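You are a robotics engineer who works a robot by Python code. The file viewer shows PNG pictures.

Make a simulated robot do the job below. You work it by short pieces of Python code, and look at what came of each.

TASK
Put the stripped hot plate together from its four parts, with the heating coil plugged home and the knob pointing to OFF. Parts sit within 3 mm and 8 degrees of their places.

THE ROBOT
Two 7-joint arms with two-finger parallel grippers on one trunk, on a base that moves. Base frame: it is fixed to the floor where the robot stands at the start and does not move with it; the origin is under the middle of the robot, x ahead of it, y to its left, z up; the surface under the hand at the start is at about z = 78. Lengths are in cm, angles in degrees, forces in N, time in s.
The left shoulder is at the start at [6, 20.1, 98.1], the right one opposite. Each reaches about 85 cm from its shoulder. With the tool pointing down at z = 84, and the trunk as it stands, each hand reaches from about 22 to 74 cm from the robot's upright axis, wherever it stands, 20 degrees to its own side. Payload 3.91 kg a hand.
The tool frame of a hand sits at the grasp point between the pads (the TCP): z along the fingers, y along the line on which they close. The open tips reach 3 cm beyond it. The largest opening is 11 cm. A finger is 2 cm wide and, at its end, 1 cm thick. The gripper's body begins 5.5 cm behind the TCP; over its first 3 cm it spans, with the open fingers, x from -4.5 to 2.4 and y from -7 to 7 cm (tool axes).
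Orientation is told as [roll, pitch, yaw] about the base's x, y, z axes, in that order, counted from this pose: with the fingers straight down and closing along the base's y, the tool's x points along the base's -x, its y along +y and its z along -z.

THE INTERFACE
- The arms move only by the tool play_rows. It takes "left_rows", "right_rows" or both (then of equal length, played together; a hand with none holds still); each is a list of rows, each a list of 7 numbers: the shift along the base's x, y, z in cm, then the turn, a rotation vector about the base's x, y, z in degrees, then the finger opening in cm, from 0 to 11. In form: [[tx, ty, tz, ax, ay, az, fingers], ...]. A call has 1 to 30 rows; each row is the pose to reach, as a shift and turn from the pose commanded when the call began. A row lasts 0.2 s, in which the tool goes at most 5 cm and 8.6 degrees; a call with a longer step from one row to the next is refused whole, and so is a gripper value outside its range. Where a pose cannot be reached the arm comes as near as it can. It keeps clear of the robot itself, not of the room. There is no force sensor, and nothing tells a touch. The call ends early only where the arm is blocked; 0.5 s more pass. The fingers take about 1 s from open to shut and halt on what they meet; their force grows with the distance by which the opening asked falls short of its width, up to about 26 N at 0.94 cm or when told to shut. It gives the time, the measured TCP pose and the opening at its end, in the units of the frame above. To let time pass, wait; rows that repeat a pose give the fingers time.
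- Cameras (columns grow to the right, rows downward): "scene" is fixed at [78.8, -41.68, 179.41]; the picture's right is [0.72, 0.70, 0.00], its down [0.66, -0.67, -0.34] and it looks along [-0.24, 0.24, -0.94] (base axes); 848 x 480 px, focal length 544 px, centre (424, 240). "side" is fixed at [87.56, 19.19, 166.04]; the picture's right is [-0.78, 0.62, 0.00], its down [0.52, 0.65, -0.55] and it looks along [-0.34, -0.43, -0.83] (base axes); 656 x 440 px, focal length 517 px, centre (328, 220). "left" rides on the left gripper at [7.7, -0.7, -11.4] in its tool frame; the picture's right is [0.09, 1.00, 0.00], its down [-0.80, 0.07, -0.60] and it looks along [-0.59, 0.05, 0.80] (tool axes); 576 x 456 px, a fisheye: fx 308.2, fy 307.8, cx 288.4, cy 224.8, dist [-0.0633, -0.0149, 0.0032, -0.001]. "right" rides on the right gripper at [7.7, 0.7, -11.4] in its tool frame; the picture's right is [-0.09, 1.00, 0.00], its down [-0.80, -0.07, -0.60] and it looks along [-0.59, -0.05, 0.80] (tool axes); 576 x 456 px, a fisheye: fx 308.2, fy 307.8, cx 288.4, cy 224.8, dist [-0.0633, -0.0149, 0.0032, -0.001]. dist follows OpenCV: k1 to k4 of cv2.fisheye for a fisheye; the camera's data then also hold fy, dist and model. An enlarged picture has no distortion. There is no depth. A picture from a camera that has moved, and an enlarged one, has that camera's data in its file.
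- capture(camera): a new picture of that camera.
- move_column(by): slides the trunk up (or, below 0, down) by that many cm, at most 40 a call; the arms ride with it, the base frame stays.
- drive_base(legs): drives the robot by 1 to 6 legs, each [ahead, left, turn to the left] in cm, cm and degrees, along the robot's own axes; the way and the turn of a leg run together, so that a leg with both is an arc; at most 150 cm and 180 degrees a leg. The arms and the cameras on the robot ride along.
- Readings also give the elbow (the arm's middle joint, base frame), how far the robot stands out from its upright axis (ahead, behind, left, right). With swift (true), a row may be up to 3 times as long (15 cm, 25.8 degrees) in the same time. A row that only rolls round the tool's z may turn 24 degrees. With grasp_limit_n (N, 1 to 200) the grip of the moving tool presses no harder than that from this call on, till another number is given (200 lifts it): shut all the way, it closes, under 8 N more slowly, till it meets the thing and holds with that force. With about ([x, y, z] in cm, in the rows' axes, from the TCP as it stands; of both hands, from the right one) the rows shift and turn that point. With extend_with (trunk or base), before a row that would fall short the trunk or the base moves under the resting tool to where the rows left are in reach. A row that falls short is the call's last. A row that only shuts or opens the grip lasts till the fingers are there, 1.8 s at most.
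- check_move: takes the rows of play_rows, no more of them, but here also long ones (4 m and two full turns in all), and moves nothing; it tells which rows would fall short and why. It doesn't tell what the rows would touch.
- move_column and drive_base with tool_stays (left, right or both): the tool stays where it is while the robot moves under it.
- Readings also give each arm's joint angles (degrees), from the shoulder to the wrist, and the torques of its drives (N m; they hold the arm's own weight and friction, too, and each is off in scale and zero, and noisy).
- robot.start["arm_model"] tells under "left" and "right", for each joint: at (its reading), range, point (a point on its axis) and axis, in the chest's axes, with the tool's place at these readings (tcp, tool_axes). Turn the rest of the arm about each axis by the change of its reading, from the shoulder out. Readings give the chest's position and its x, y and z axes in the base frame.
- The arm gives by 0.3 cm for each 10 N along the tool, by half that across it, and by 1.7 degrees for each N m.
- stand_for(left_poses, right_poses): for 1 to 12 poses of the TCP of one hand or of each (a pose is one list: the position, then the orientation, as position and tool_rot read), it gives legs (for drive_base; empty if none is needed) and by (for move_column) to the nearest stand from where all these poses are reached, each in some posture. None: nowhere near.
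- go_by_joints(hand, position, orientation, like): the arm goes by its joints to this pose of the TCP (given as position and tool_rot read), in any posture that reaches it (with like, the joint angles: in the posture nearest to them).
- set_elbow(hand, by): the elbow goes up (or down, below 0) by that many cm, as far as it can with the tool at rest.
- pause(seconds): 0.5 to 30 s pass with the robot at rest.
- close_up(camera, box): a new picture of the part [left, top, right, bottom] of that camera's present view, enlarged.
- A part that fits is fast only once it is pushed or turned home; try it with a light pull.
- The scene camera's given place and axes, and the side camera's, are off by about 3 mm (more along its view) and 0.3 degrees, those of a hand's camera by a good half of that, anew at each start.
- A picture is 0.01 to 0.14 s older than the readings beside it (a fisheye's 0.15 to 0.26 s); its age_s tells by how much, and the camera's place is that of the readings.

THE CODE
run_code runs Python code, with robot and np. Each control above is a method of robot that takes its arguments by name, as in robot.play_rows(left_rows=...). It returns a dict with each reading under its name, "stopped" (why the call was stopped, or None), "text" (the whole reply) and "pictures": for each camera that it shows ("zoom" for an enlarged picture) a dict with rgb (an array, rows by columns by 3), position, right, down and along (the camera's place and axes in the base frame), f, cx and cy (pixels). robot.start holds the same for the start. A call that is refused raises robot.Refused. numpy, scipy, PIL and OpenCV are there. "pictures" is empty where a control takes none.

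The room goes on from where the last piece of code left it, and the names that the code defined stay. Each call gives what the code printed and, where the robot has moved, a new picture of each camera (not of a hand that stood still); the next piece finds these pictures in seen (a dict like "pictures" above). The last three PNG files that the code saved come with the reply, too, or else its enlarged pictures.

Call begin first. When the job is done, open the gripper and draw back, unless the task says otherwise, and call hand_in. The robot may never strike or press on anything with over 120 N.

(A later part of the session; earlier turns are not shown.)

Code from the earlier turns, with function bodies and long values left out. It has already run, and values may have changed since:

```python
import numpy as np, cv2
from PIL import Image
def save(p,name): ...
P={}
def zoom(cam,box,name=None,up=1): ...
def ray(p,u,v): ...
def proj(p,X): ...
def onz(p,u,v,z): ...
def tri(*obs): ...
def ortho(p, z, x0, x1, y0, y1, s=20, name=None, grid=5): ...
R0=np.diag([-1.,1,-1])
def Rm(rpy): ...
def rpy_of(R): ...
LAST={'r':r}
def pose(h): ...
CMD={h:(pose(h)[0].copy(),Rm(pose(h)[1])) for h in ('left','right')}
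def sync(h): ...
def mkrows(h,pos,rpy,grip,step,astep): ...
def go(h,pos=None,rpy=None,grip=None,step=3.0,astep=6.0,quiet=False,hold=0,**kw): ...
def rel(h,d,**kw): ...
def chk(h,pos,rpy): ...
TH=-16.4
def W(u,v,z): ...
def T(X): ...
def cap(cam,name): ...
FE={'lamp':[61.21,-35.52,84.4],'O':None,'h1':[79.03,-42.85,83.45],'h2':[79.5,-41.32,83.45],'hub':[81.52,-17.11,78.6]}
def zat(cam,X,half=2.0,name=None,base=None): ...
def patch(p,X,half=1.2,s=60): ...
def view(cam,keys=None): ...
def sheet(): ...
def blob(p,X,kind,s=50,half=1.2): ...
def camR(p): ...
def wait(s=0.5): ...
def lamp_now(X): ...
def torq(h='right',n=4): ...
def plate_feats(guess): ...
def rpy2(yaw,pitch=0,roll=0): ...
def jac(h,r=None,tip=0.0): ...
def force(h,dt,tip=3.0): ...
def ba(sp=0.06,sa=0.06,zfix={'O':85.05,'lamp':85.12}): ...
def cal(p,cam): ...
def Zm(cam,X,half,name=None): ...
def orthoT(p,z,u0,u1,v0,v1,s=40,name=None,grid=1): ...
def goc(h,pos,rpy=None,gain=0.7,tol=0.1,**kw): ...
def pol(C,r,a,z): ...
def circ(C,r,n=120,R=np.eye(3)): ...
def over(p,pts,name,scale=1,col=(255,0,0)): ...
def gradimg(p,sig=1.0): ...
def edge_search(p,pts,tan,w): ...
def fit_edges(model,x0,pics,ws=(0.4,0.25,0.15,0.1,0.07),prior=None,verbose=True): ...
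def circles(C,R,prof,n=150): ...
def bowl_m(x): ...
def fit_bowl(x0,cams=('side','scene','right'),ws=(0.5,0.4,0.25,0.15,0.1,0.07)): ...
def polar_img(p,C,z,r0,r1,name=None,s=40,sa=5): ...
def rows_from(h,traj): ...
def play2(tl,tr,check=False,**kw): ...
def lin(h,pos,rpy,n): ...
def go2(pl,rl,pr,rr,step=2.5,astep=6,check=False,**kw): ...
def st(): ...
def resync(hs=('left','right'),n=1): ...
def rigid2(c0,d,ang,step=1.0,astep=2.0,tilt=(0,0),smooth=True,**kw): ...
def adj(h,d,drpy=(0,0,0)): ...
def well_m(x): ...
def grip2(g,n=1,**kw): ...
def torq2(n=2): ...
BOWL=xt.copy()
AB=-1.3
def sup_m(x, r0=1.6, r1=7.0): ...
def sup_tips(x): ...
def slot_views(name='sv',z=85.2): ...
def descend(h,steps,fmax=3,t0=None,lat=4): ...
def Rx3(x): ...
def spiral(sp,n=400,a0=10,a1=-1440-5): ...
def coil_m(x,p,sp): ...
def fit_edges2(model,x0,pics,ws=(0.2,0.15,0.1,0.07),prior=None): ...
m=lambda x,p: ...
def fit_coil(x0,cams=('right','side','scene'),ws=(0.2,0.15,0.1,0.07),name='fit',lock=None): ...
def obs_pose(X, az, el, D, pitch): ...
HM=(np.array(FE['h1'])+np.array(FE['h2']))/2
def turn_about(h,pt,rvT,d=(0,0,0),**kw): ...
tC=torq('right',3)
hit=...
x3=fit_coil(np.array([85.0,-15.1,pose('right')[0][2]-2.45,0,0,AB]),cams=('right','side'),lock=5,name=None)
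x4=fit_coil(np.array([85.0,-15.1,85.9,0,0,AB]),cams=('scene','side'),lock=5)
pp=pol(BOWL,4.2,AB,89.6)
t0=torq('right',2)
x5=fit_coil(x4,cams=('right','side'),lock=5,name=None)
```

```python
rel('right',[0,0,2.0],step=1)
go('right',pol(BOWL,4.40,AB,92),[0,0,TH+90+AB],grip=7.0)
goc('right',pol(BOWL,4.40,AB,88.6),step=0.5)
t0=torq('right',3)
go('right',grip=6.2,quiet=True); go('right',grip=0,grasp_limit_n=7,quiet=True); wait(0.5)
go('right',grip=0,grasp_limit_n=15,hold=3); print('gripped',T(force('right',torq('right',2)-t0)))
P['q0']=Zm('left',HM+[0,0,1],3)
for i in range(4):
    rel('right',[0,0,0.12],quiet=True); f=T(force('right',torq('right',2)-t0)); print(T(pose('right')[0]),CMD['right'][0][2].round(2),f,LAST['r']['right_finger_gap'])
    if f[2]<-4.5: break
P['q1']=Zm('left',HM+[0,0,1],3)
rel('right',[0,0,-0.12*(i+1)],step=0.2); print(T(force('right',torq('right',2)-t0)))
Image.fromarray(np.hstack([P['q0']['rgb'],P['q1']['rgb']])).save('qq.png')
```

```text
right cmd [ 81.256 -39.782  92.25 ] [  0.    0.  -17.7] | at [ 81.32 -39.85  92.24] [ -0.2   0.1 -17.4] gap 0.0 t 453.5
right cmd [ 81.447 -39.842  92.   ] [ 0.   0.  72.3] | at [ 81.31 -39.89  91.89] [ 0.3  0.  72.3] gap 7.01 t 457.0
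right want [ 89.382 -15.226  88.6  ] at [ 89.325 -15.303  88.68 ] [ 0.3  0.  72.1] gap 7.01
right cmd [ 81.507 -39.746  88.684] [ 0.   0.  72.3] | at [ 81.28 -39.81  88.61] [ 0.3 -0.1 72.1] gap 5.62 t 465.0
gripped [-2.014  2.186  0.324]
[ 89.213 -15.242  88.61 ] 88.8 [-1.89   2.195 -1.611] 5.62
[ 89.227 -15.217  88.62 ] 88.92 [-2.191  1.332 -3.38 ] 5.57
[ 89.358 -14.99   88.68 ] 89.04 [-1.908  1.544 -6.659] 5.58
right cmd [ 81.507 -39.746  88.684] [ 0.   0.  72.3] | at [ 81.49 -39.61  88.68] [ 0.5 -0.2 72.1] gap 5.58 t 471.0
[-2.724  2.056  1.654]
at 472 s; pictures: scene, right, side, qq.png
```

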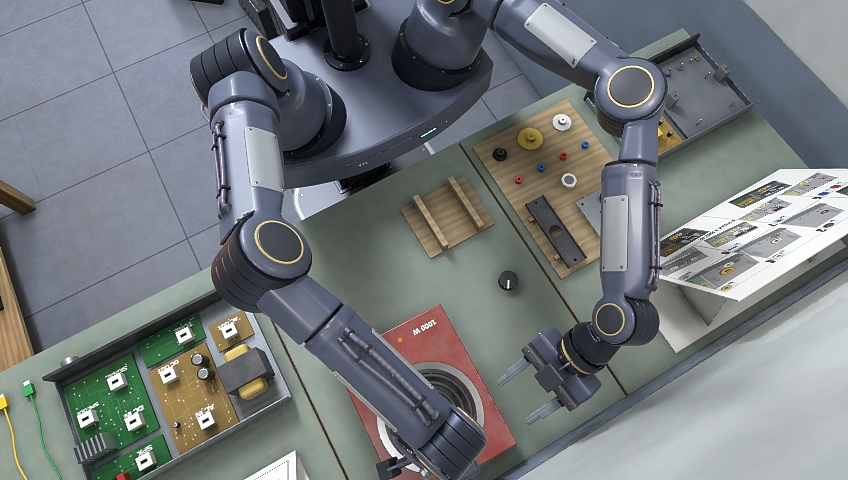

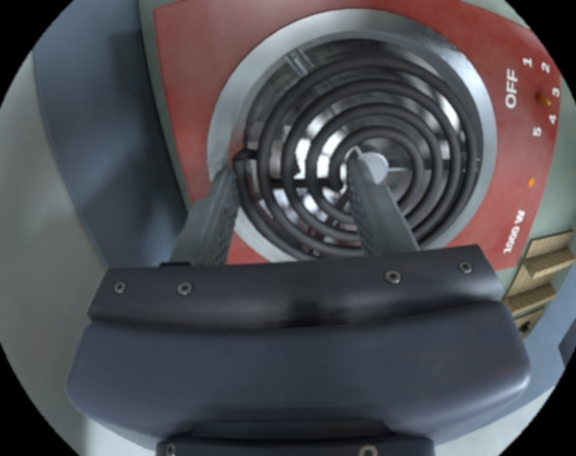

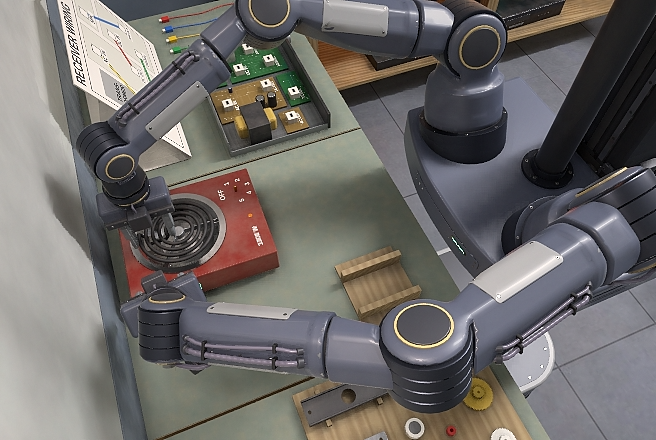

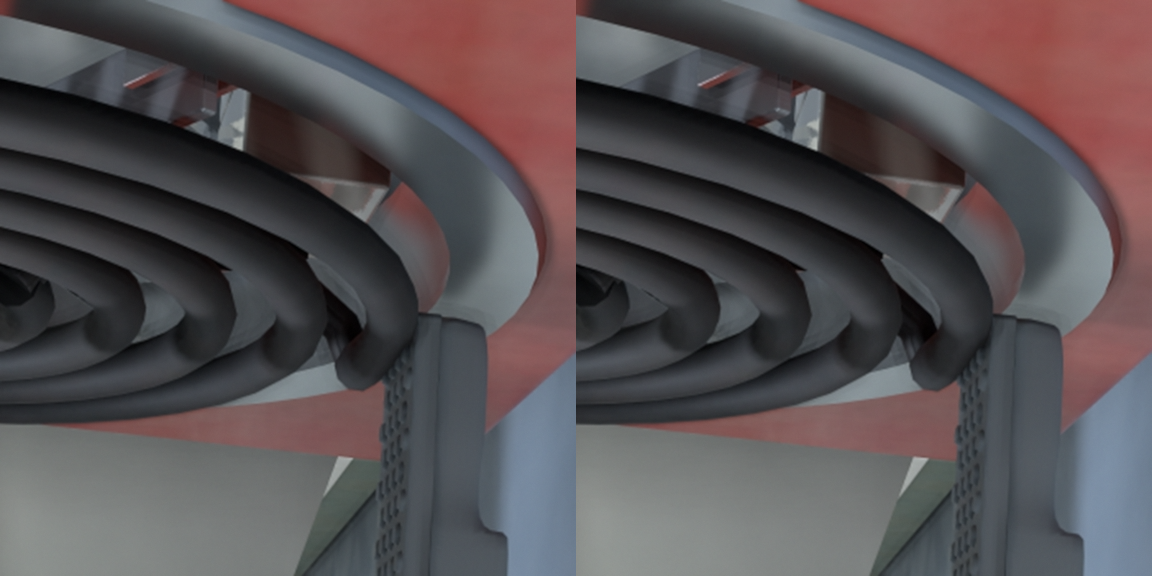

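```python
go('right',grip=6.2,hold=3); go('right',grip=7.0,hold=1,grasp_limit_n=200); wait(0.5)
rel('right',[0,0,4],step=0.7)
go('right',W(76,-20.5,93),[0,0,TH],grip=8); wait(1)
SH=W(72.2,-20.4,85.6)
Zm('right',SH,2,'k1')
p_,r_=obs_pose(SH,100,15,24,48); print(T(p_))
go('right',W(60,-32,104),[0,0,TH])
go('left',CMD['left'][0]+W(-4,3,4))
go('left',p_+[0,0,3],r_); go('left',p_,r_); wait(1)
Zm('left',SH,1.5,'k2')
Zm('scene',SH,2,'k3');Zm('side',SH,2,'k4')
Image.fromarray(np.hstack([cv2.resize(P[k]['rgb'],(int(P[k]['rgb'].shape[1]*440/P[k]['rgb'].shape[0]),440)) for k in('k1','k2')])).save('kk.png')
```

```text
right cmd [ 81.507 -39.746  88.684] [ 0.   0.  72.3] | at [ 81.37 -39.89  88.59] [ 0.1  0.1 72.1] gap 6.19 t 473.4
right cmd [ 81.507 -39.746  88.684] [ 0.   0.  72.3] | at [ 81.41 -39.87  88.6 ] [ 0.2  0.1 72.1] gap 6.94 t 474.4
right cmd [ 81.507 -39.746  92.684] [ 0.   0.  72.3] | at [ 81.53 -39.68  92.67] [ 0.2  0.1 72.1] gap 6.94 t 476.5
right cmd [ 67.12  -41.124  93.   ] [  0.    0.  -16.4] | at [ 67.05 -41.3   92.9 ] [ -0.1   0.  -16.4] gap 7.98 t 480.0
[ 71.23  -10.866  89.906]
right cmd [ 48.524 -47.639 104.   ] [  0.    0.  -16.4] | at [ 48.35 -47.75 103.85] [  0.    0.  -16.3] gap 7.98 t 483.1
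left cmd [ 82.726 -21.544  95.416] [  0.  -43.  -99.4] | at [ 82.72 -21.63  95.35] [  0.2 -43.  -99.7] gap 6.0 t 484.3
left cmd [ 65.264 -30.535  92.906] [  0.  -48.  -96.4] | at [ 65.2  -30.48  92.97] [  0.2 -48.  -96.4] gap 6.0 t 486.1
left cmd [ 65.264 -30.535  89.906] [  0.  -48.  -96.4] | at [ 65.17 -30.66  89.94] [  0.  -48.1 -96.4] gap 6.0 t 486.7
at 488 s; pictures: scene, right, left, side, k3.png, k4.png, kk.png
```

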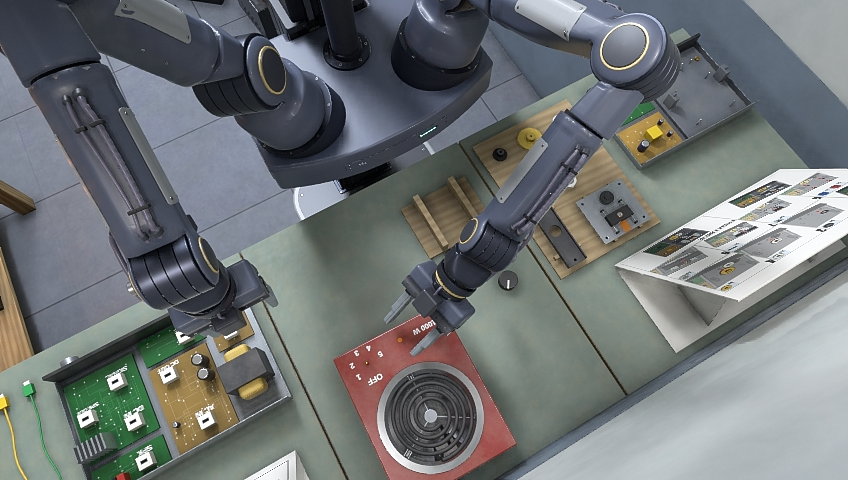

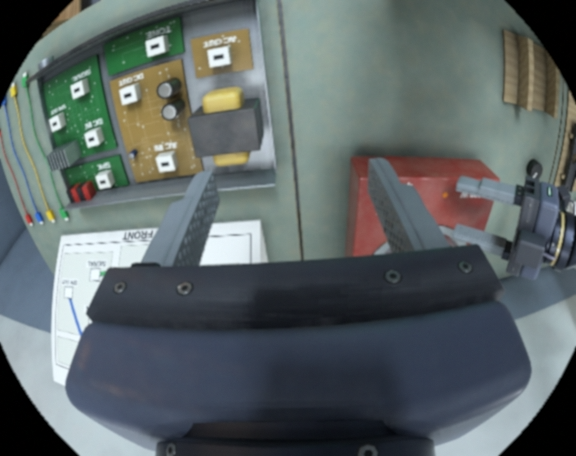

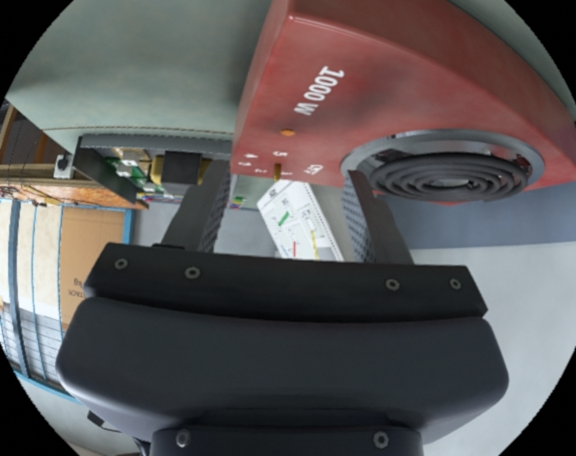

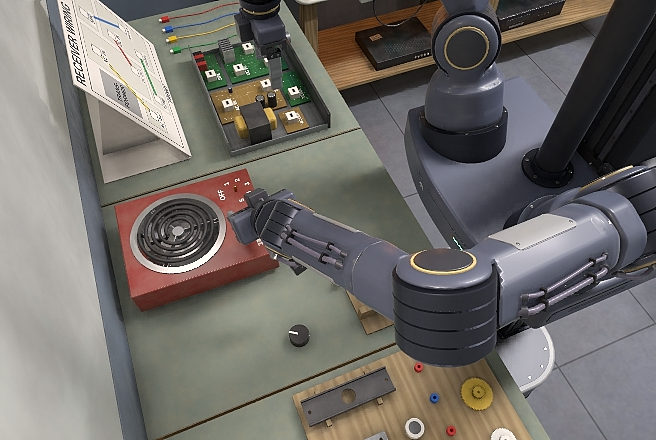

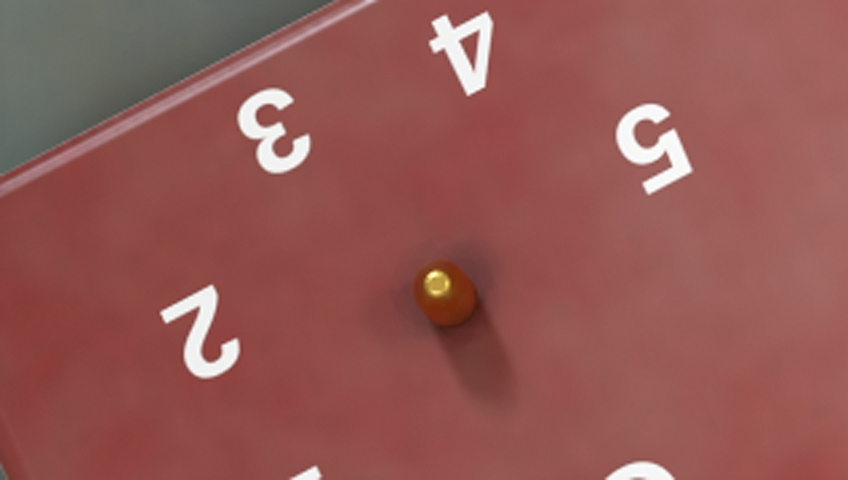

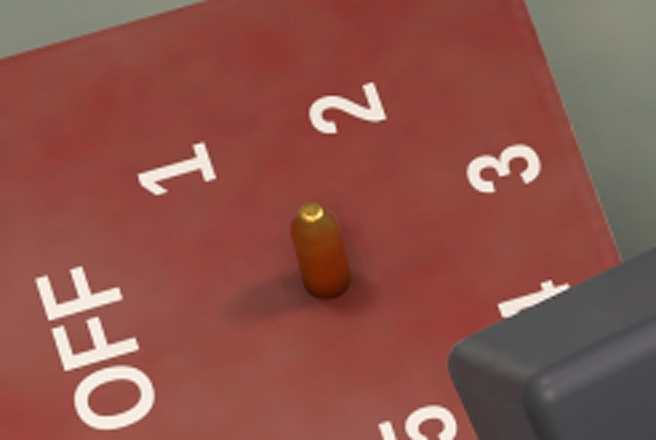

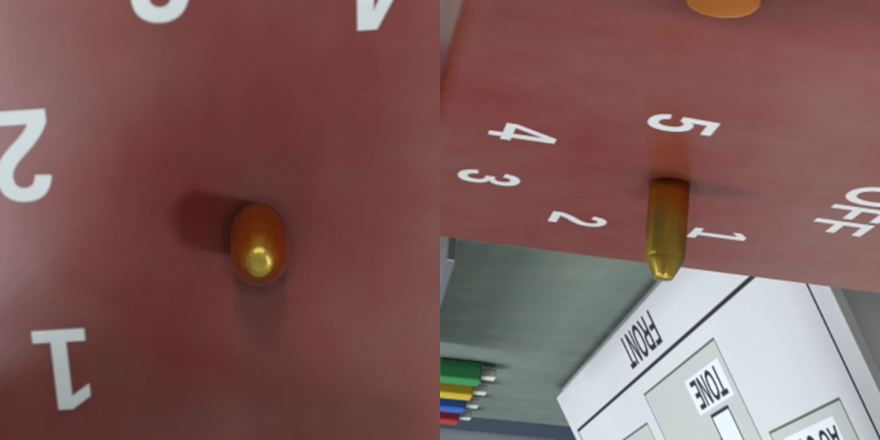

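```python
s=576/440
sh_top=tri(('k1',258*s,262*s),('k3',437,284),('k4',311,211)); print(T(sh_top[0]),sh_top[1]); print(T(tri(('k2',(664-440)*s,277*s),('k3',437,284))[0]))
go('left',CMD['left'][0]+W(0,6,9))
go('left',W(58,34,108),[0,0,TH])
KN=W(70.9,10,80)
go('right',W(74,10,93),[0,0,TH]); wait(1)
Zm('right',KN,3,'nR')
go('right',W(60,-25,104),[0,0,TH]); wait(1)
Zm('scene',KN,3,'nS');Zm('side',KN,3,'nD')
Image.fromarray(np.hstack([orthoT(P[k],80.0,68,74,7,13,s=100) for k in('nR','nS','nD')])).save('no.png')
zz=Zm('scene',W(73,-20.4,85),4.5); orthoT(zz,85.05,68,77,-25,-16,s=80,name='off');
```

```text
[ 72.358 -20.231  86.419] [0.05  0.033 0.02 ]
[ 72.313 -20.27   86.416]
left cmd [ 66.958 -24.779  98.906] [  0.  -48.  -96.4] | at [ 66.87 -24.91  98.88] [  0.1 -48.1 -96.4] gap 6.0 t 488.9
left cmd [ 65.24   16.241 108.   ] [ -0.   -0.  -16.4] | at [ 65.36  16.35 107.96] [  0.    0.  -16.7] gap 6.0 t 492.8
right cmd [ 73.813 -11.3    93.   ] [  0.    0.  -16.4] | at [ 73.61 -11.24  93.04] [ -0.1   0.  -16.3] gap 7.98 t 497.1
right cmd [ 50.5   -40.923 104.   ] [  0.    0.  -16.4] | at [ 50.69 -40.87 104.  ] [ -0.1   0.  -16.3] gap 7.98 t 501.9
at 503 s; pictures: scene, right, left, side, nD.png, no.png, off.png
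```

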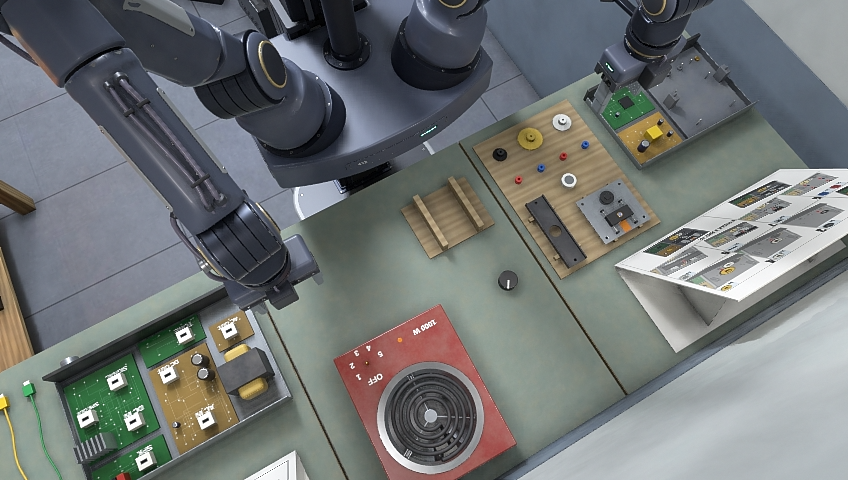

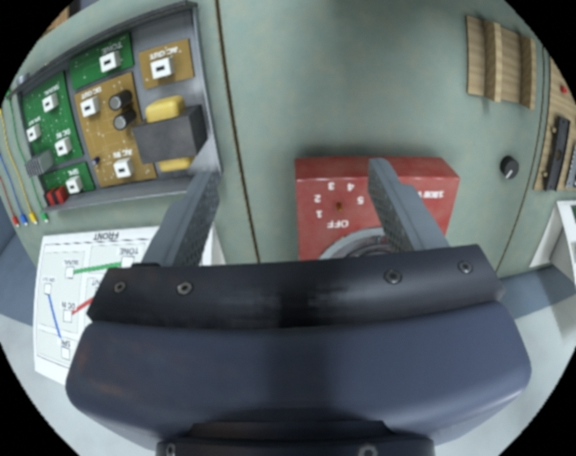

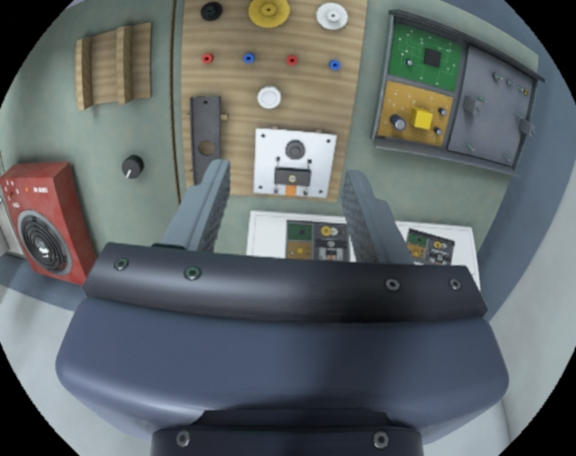

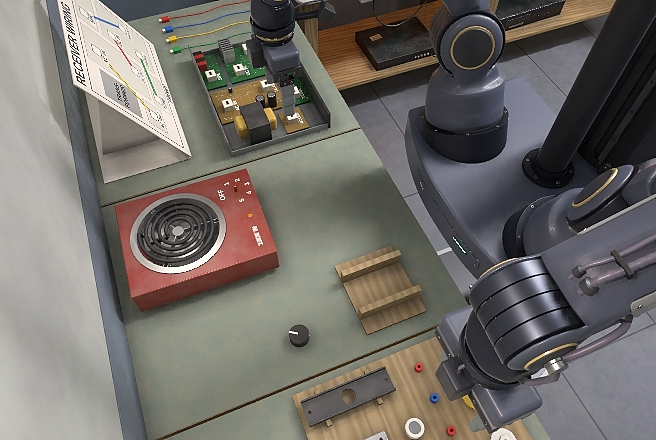

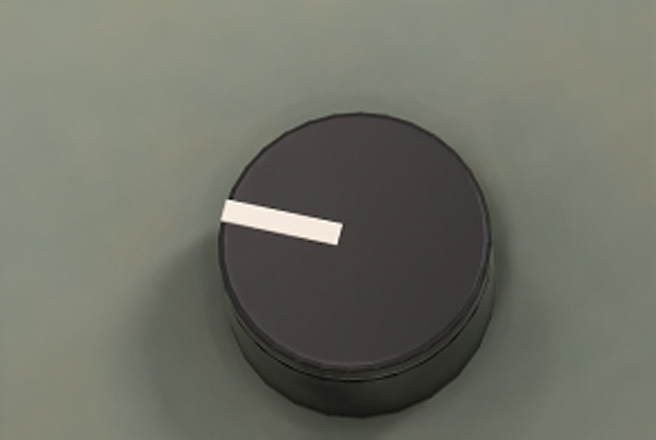

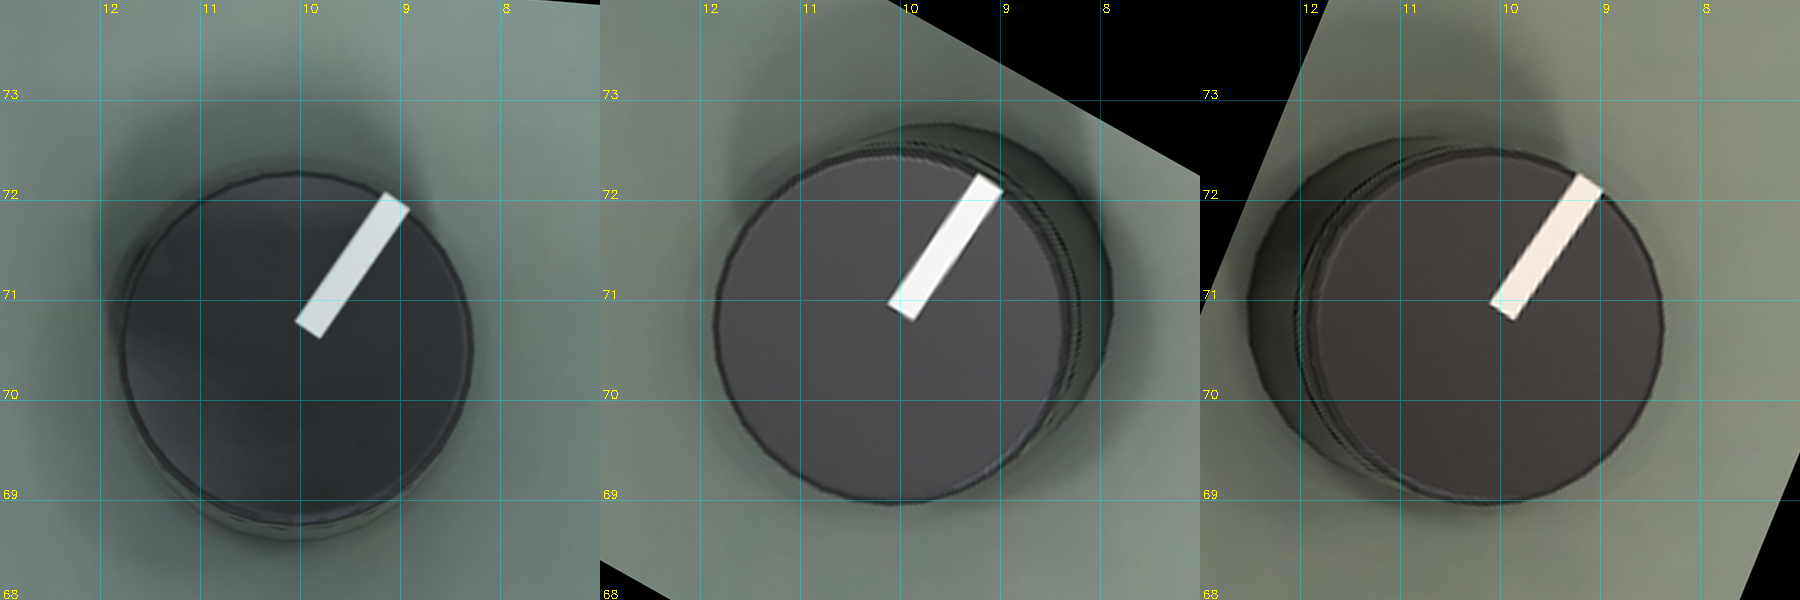

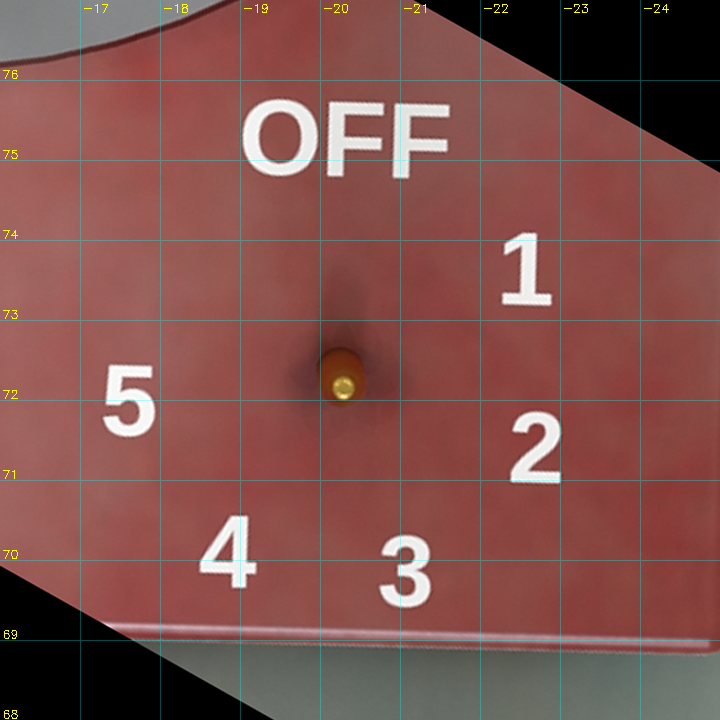

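```python
AK=-35.4
go('right',W(70.67,10.08,98),[0,0,TH+AK],grip=5.5)
go('right',W(70.67,10.08,85),step=2)
goc('right',W(70.67,10.08,81.6),step=0.7)
def knob_in_hand(name='kh',zt=None,s=100):
    p=Zm('right',pose('right')[0]-[0,0,1.6],2.6)
    # picture in the tool's frame: up = tool forward, left = tool +y
    pos,rpy=pose('right'); R=Rm(rpy)@R0
    q=dict(p); q['position']=R.T@(p['position']-pos)
    for k in('right','down','along'): q[k]=R.T@p[k]
    im=ortho(q,zt,-3,3,-3,3,s=s,grid=1,name=name); return q
q=knob_in_hand(zt=80.0-pose('right')[0][2])
```

```text
right cmd [ 70.641 -10.283  98.   ] [  0.    0.  -51.8] | at [ 70.65 -10.17  97.87] [  0.    0.1 -51.8] gap 5.5 t 506.7
right cmd [ 70.641 -10.283  85.   ] [  0.    0.  -51.8] | at [ 70.66 -10.49  85.11] [  0.    0.1 -51.8] gap 5.5 t 508.6
right want [70.67 10.08 81.6 ] at [70.615 10.015 81.34 ] [  0.    0.1 -51.8] gap 5.5
at 511 s; pictures: scene, right, side, kh.png
```

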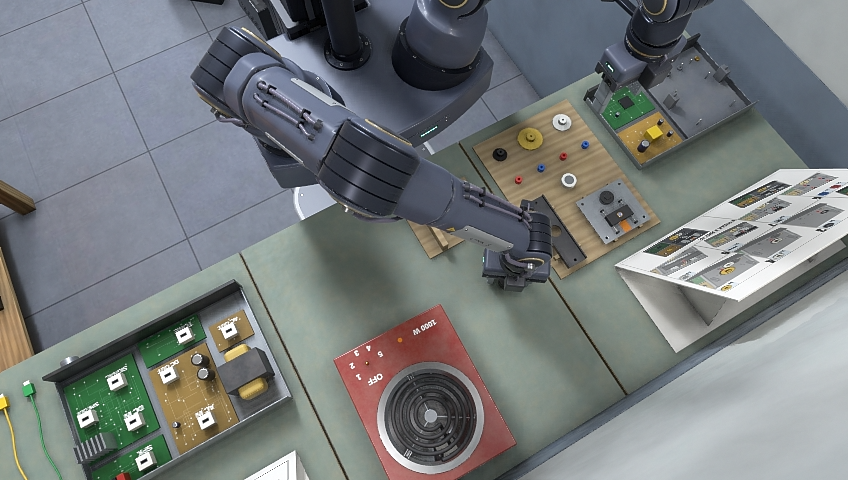

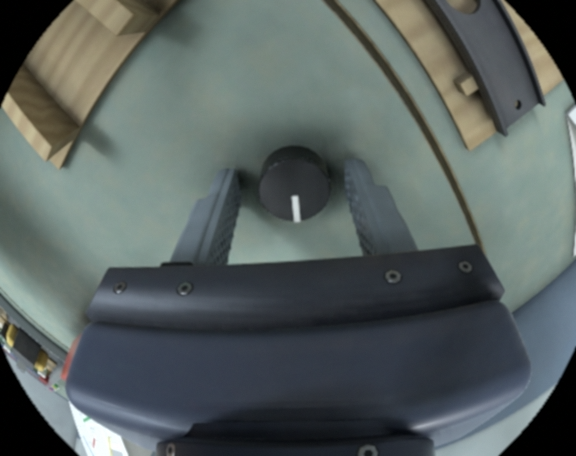

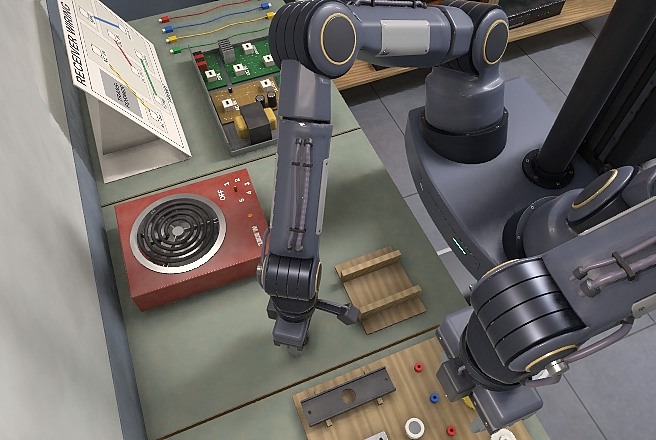

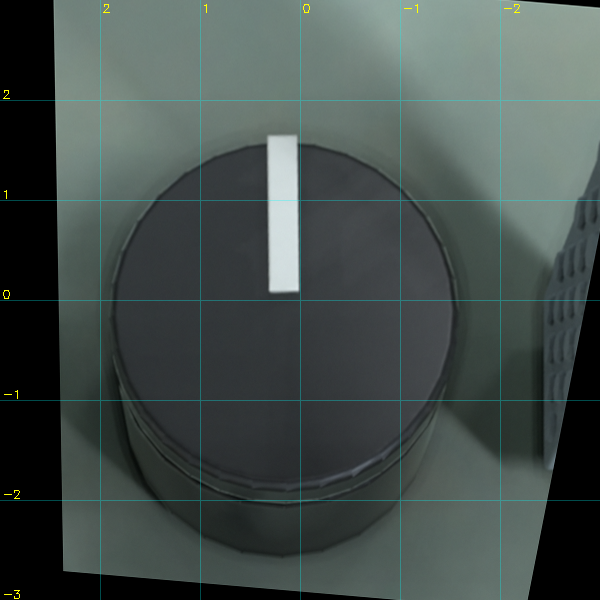

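```python
ly=Rm(pose('right')[1])[:,1]
rel('right',0.13*ly+[0,0,0.08],quiet=True); wait(0.5)
go('right',grip=4.1); go('right',grip=0,grasp_limit_n=7); wait(0.5); print(LAST['r']['right_finger_gap'])
go('right',grip=0,grasp_limit_n=200,hold=3); wait(0.5); print(pose('right'))
rel('right',[0,0,3],step=0.6)
rel('right',[0,0,9],step=1.5)
SHT=W(72.34,-20.25,86.42)
go('right',SHT+[0,0,7],[0,0,TH-1.4],step=1.5)
goc('right',SHT+[0,0,4.6],step=0.7)
q=knob_in_hand(zt=-1.6)
p_,r_=obs_pose(SHT,100,6,30,56); print(T(p_))
go('left',W(64,12,104),rpy2(-45,-30))
go('left',p_+[0,0,4],r_); go('left',p_,r_); wait(1)
Zm('left',SHT+[0,0,0.8],3,'k2');
```

```text
right cmd [ 70.673 -10.093  81.701] [  0.    0.  -51.8] | at [ 70.6  -10.17  81.5 ] [  0.    0.1 -51.8] gap 4.08 t 513.3
right cmd [ 70.673 -10.093  81.701] [  0.    0.  -51.8] | at [ 70.65 -10.2   81.53] [ -0.2   0.  -51.7] gap 3.59 t 514.3
3.59
right cmd [ 70.673 -10.093  81.701] [  0.    0.  -51.8] | at [ 70.62 -10.26  81.6 ] [ -0.1   0.  -51.7] gap 3.5 t 515.7
(array([ 70.61, -10.23,  81.6 ]), array([ -0.1,   0. , -51.7]))
right cmd [ 70.673 -10.093  84.701] [  0.    0.  -51.8] | at [ 70.63 -10.16  84.66] [  0.1   0.2 -51.7] gap 3.5 t 517.5
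right cmd [ 70.673 -10.093  93.701] [  0.    0.  -51.8] | at [70.59 -9.89 93.62] [  0.1   0.2 -51.7] gap 3.5 t 519.1
right cmd [ 63.679 -39.851  93.42 ] [  0.    0.  -17.8] | at [ 63.7  -40.05  93.17] [  0.2   0.  -17.8] gap 3.5 t 524.3
right want [ 72.34 -20.25  91.02] at [ 72.264 -20.345  90.96 ] [  0.2   0.  -17.8] gap 3.5
[70.237 -4.294 89.565]
left cmd [ 64.784  -6.558 104.   ] [  0.  -30.  -61.4] | at [ 64.9   -6.68 103.82] [  0.2 -30.3 -61.4] gap 6.0 t 529.2
left cmd [ 66.167 -23.95   93.565] [  0.  -56.  -96.4] | at [ 66.1  -24.03  93.57] [  0.  -56.1 -96.5] gap 6.0 t 531.3
left cmd [ 66.167 -23.95   89.565] [  0.  -56.  -96.4] | at [ 66.13 -23.82  89.71] [ -0.1 -56.  -96.2] gap 6.0 t 532.8
at 534 s; pictures: scene, right, left, side, kh.png, k2.png
```

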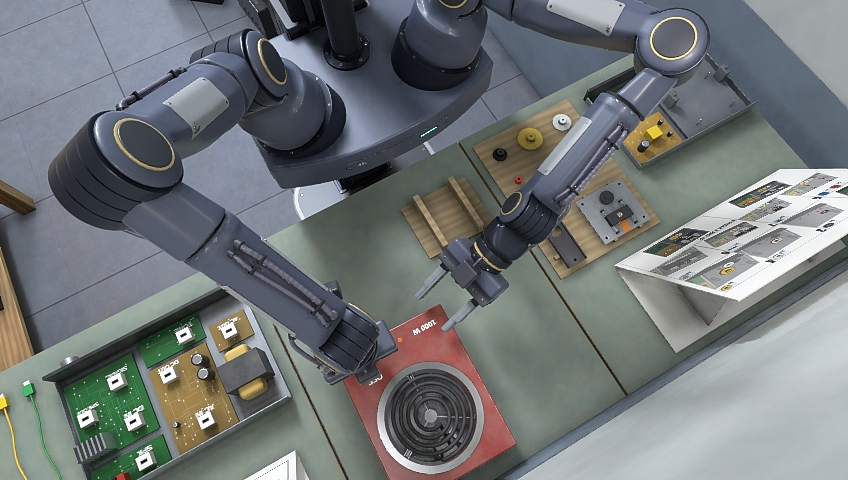

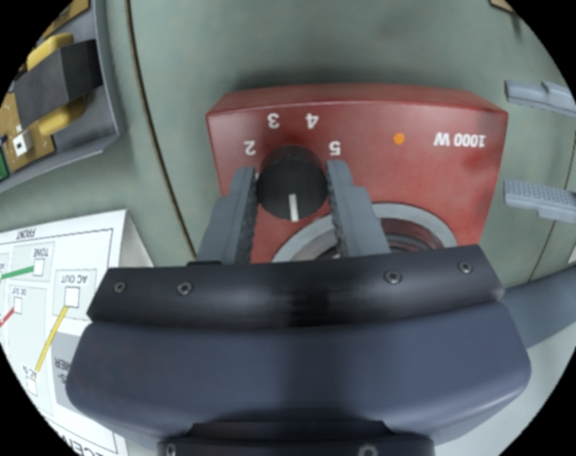

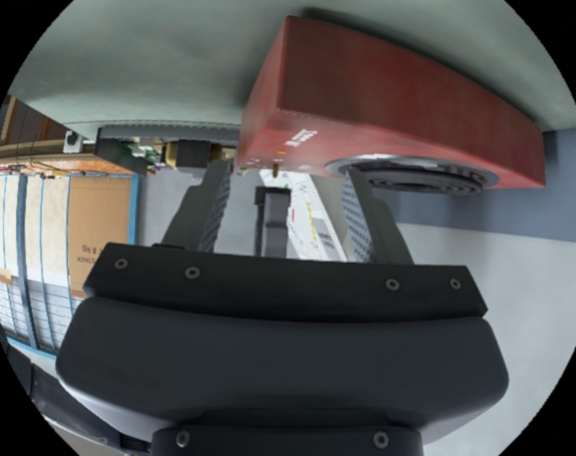

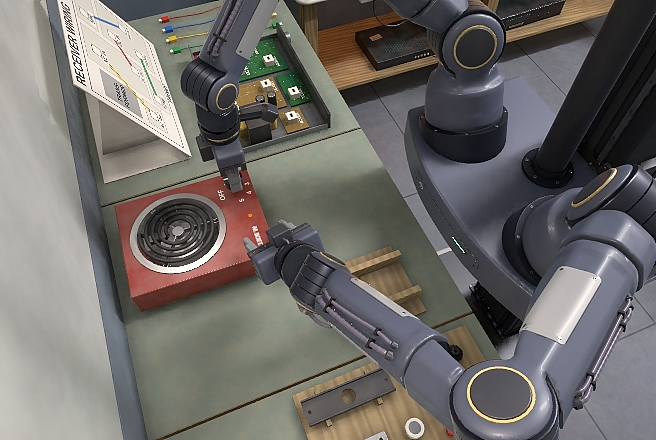

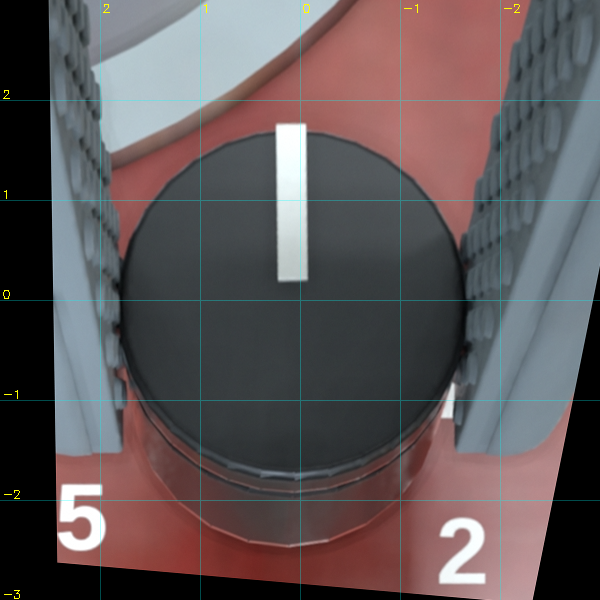

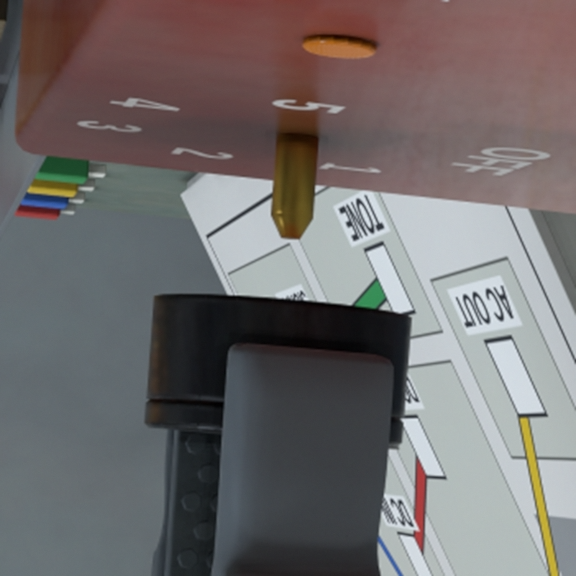

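```python
rel('right',W(0.07,0,-0.6),step=0.3); wait(0.5)
Zm('left',SHT+[0,0,0.3],2.6,'k2')
pz=Zm('right',FE['lamp'],1.5); print('lamp by right cam',T(blob(pz,FE['lamp'],'lamp')),T(FE['lamp']), 'tcp',T(pose('right')[0]))
p_,r_=obs_pose(SHT,145,6,30,56); print(T(p_)); chk('left',p_,r_)
go('left',p_,r_,step=1.5); wait(1)
Zm('left',SHT+[0,0,0.3],2.6,'k3')
Image.fromarray(np.hstack([P[k]['rgb'] for k in('k2','k3')])).save('kk.png')
```

```text
right cmd [ 63.69  -39.801  90.476] [  0.    0.  -17.8] | at [ 63.56 -40.    90.4 ] [  0.2   0.  -17.8] gap 3.5 t 534.8
lamp by right cam [ 71.46  -13.468  85.119] [ 71.545 -13.533  85.119] tcp [ 72.291 -20.399  90.39 ]
[ 59.57  -10.454  89.565]
every row is in reach
left cmd [ 54.195 -26.848  89.565] [ -0.  -56.  -51.4] | at [ 54.35 -26.86  89.48] [  0.5 -56.  -51.5] gap 6.0 t 537.6
at 539 s; pictures: scene, right, left, side, k2.png, k3.png, kk.png
```

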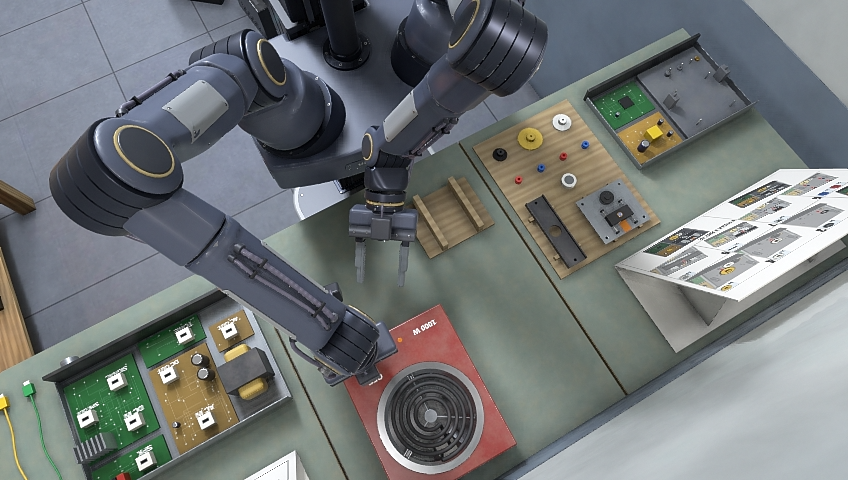

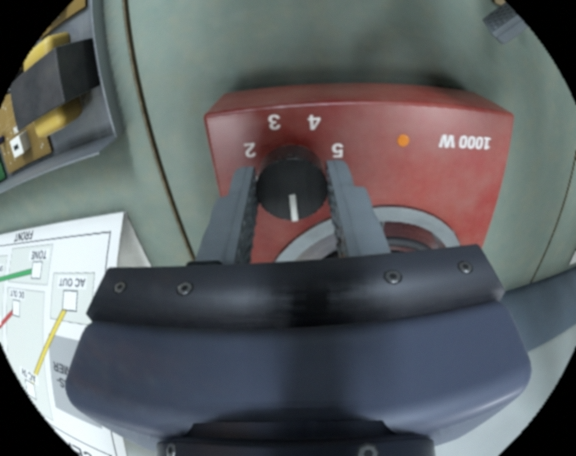

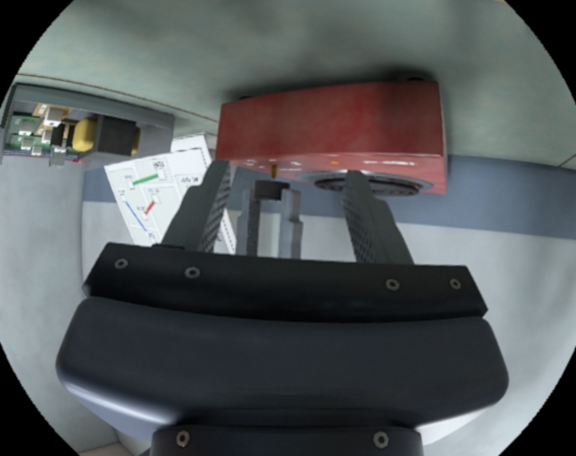

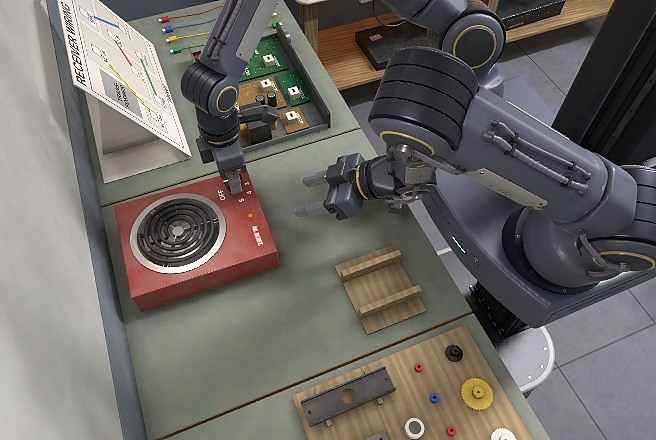

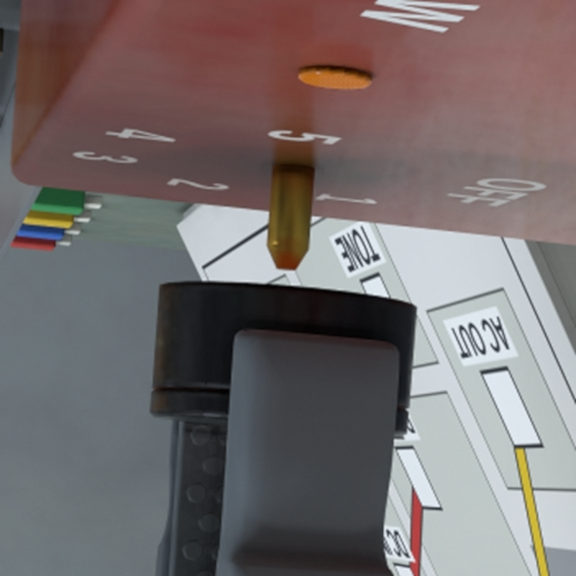

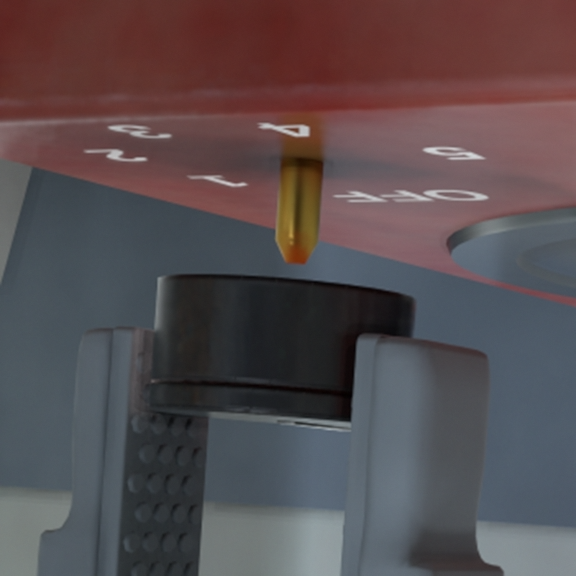

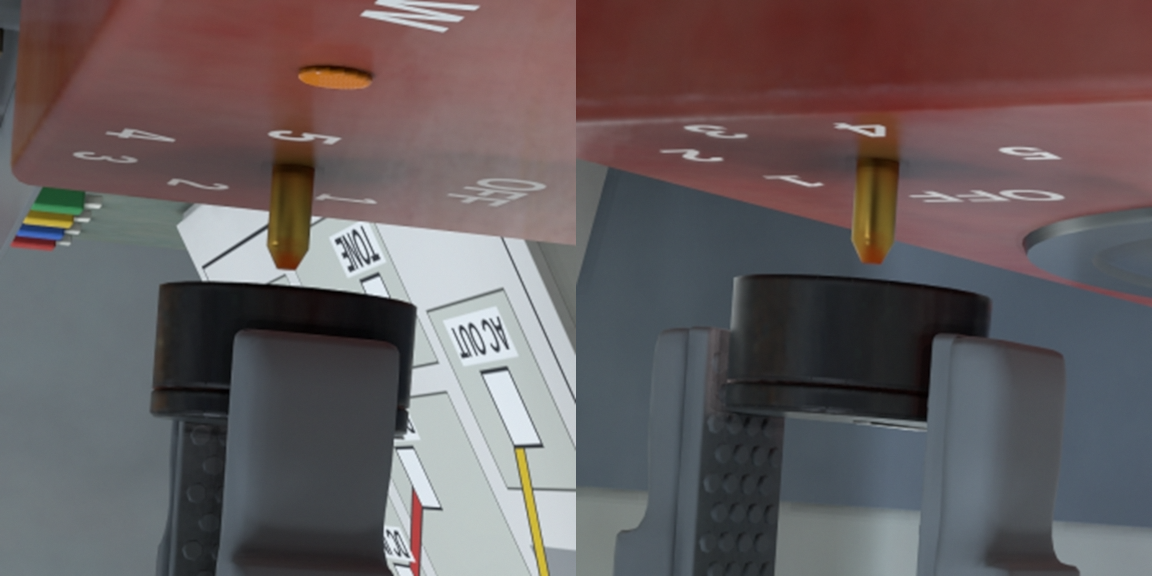

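```python
rel('right',W(-0.06,0.18,-0.15),quiet=True); tK=torq('right',3)
Zm('left',SHT+[0,0,0.0],2.6,'k2')
hit=descend('right',[0.15]*5+[0.2]*5,fmax=3,t0=tK,lat=3)
Zm('left',SHT+[0,0,0.0],2.6,'k3')
Image.fromarray(np.hstack([P[k]['rgb'] for k in('k2','k3')])).save('kk.png')
```

```text
[ 72.241 -20.122  90.11 ] cmd z 90.18 f [ 0.037 -0.008 -0.01 ]
[ 72.212 -20.131  89.96 ] cmd z 90.03 f [-0.015 -0.009  0.173]
[ 72.313 -20.049  89.87 ] cmd z 89.88 f [ 0.49  -1.03   0.771]
[ 72.371 -20.     89.76 ] cmd z 89.73 f [-0.301 -2.166  1.789]
[ 72.31  -20.112  89.76 ] cmd z 89.58 f [ 0.718 -2.461  3.023]
at 549 s; pictures: scene, right, side, k2.png, k3.png, kk.png
```

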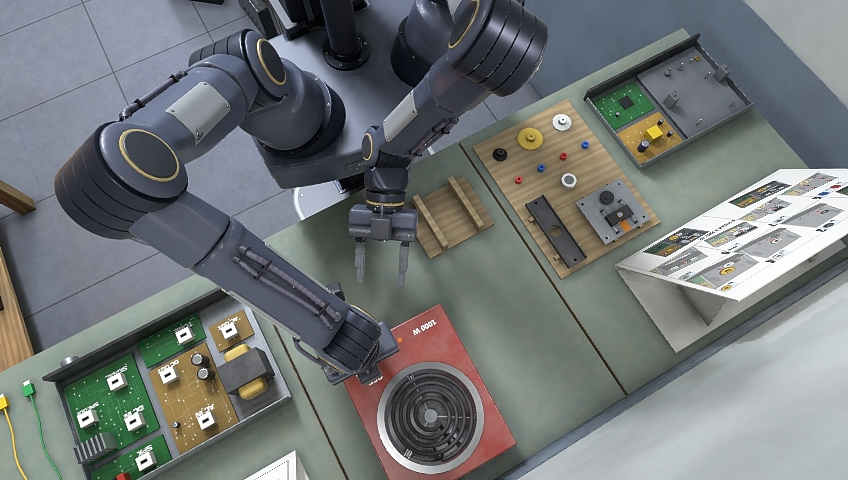

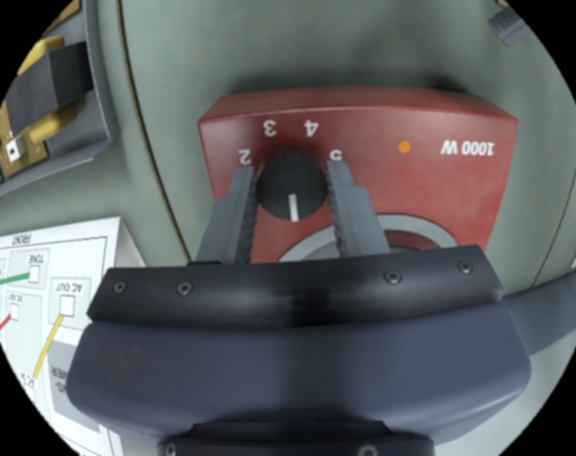

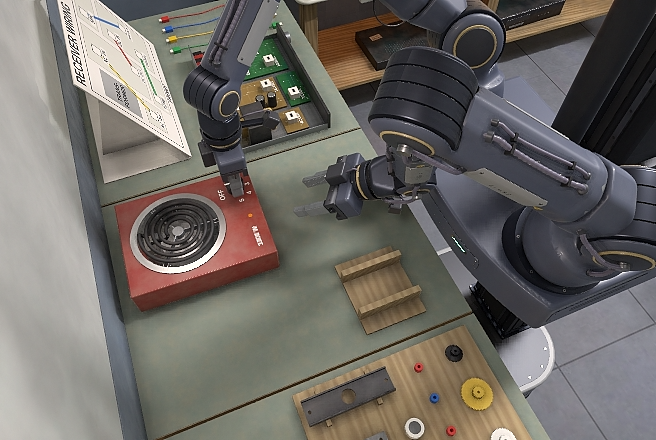

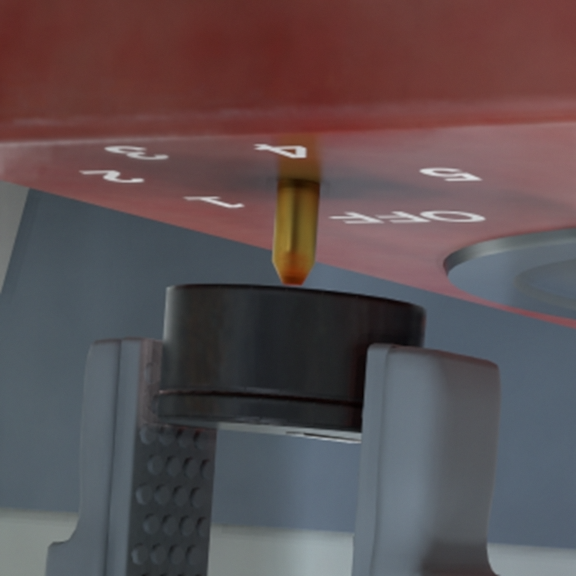

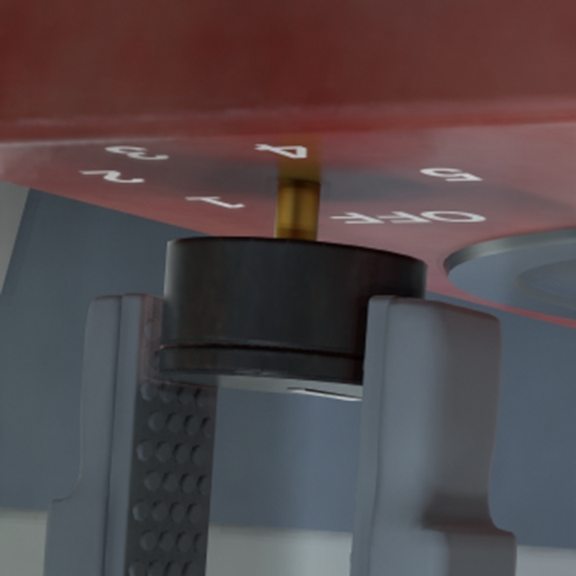

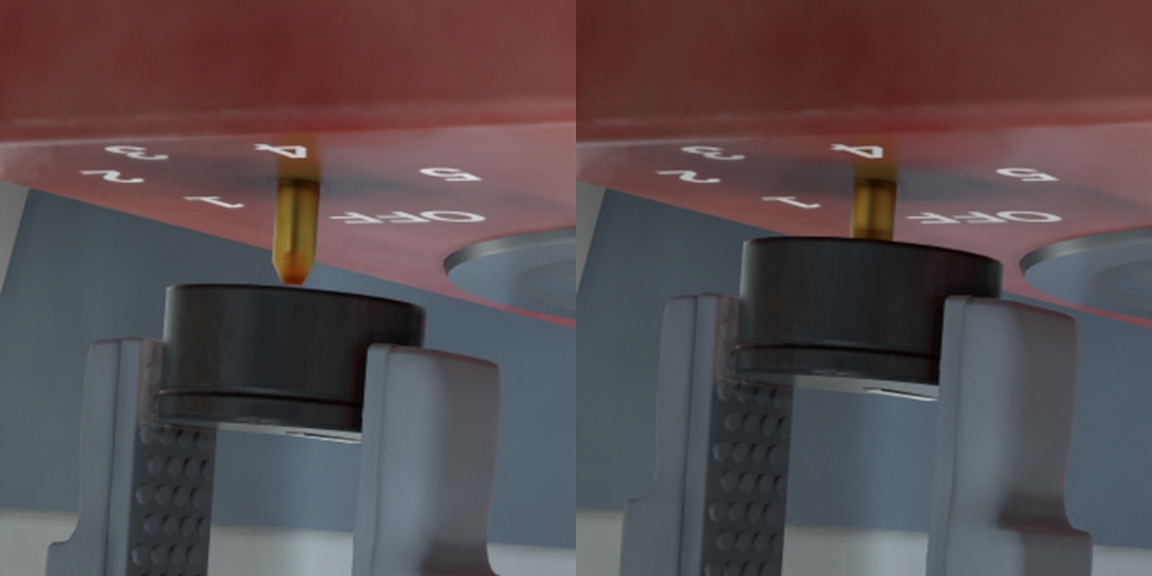

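```python
f=np.array([0.5,-2.4,3])
for i in range(12):
    lat=np.clip(f[:2]*0.025,-0.06,0.06)*(np.abs(f[:2])>0.6)
    rel('right',W(lat[0],lat[1],-0.13 if i else 0),quiet=True); f=T(force('right',torq('right',2)-tK))
    print(T(pose('right')[0]),CMD['right'][0][2].round(2),f)
    if f[2]>6 or np.hypot(*f[:2])>5: break
Zm('left',SHT+[0,0,-0.5],2.6,'k3');
```

```text
[ 72.182 -20.171  89.58 ] 89.58 [ 1.062 -2.621  1.494]
[ 72.228 -20.22   89.46 ] 89.45 [-0.056 -0.03   0.519]
[ 72.366 -20.158  89.33 ] 89.32 [-0.278 -0.715  0.332]
[ 72.338 -20.135  89.07 ] 89.19 [ 0.776 -0.775  0.448]
[ 72.376 -20.051  88.97 ] 89.06 [-0.254 -1.22   0.547]
[ 72.347 -20.164  88.93 ] 88.93 [0.067 0.041 0.416]
[ 72.36  -20.244  88.73 ] 88.8 [ 0.11   0.037 -0.148]
[ 72.386 -20.225  88.67 ] 88.67 [-0.227  0.594  1.581]
[ 72.358 -20.202  88.7  ] 88.54 [ 0.381 -0.058  5.341]
[ 72.367 -20.199  88.7  ] 88.41 [-2.055 -0.951  7.438]
at 563 s; pictures: scene, right, side, k3.png
```

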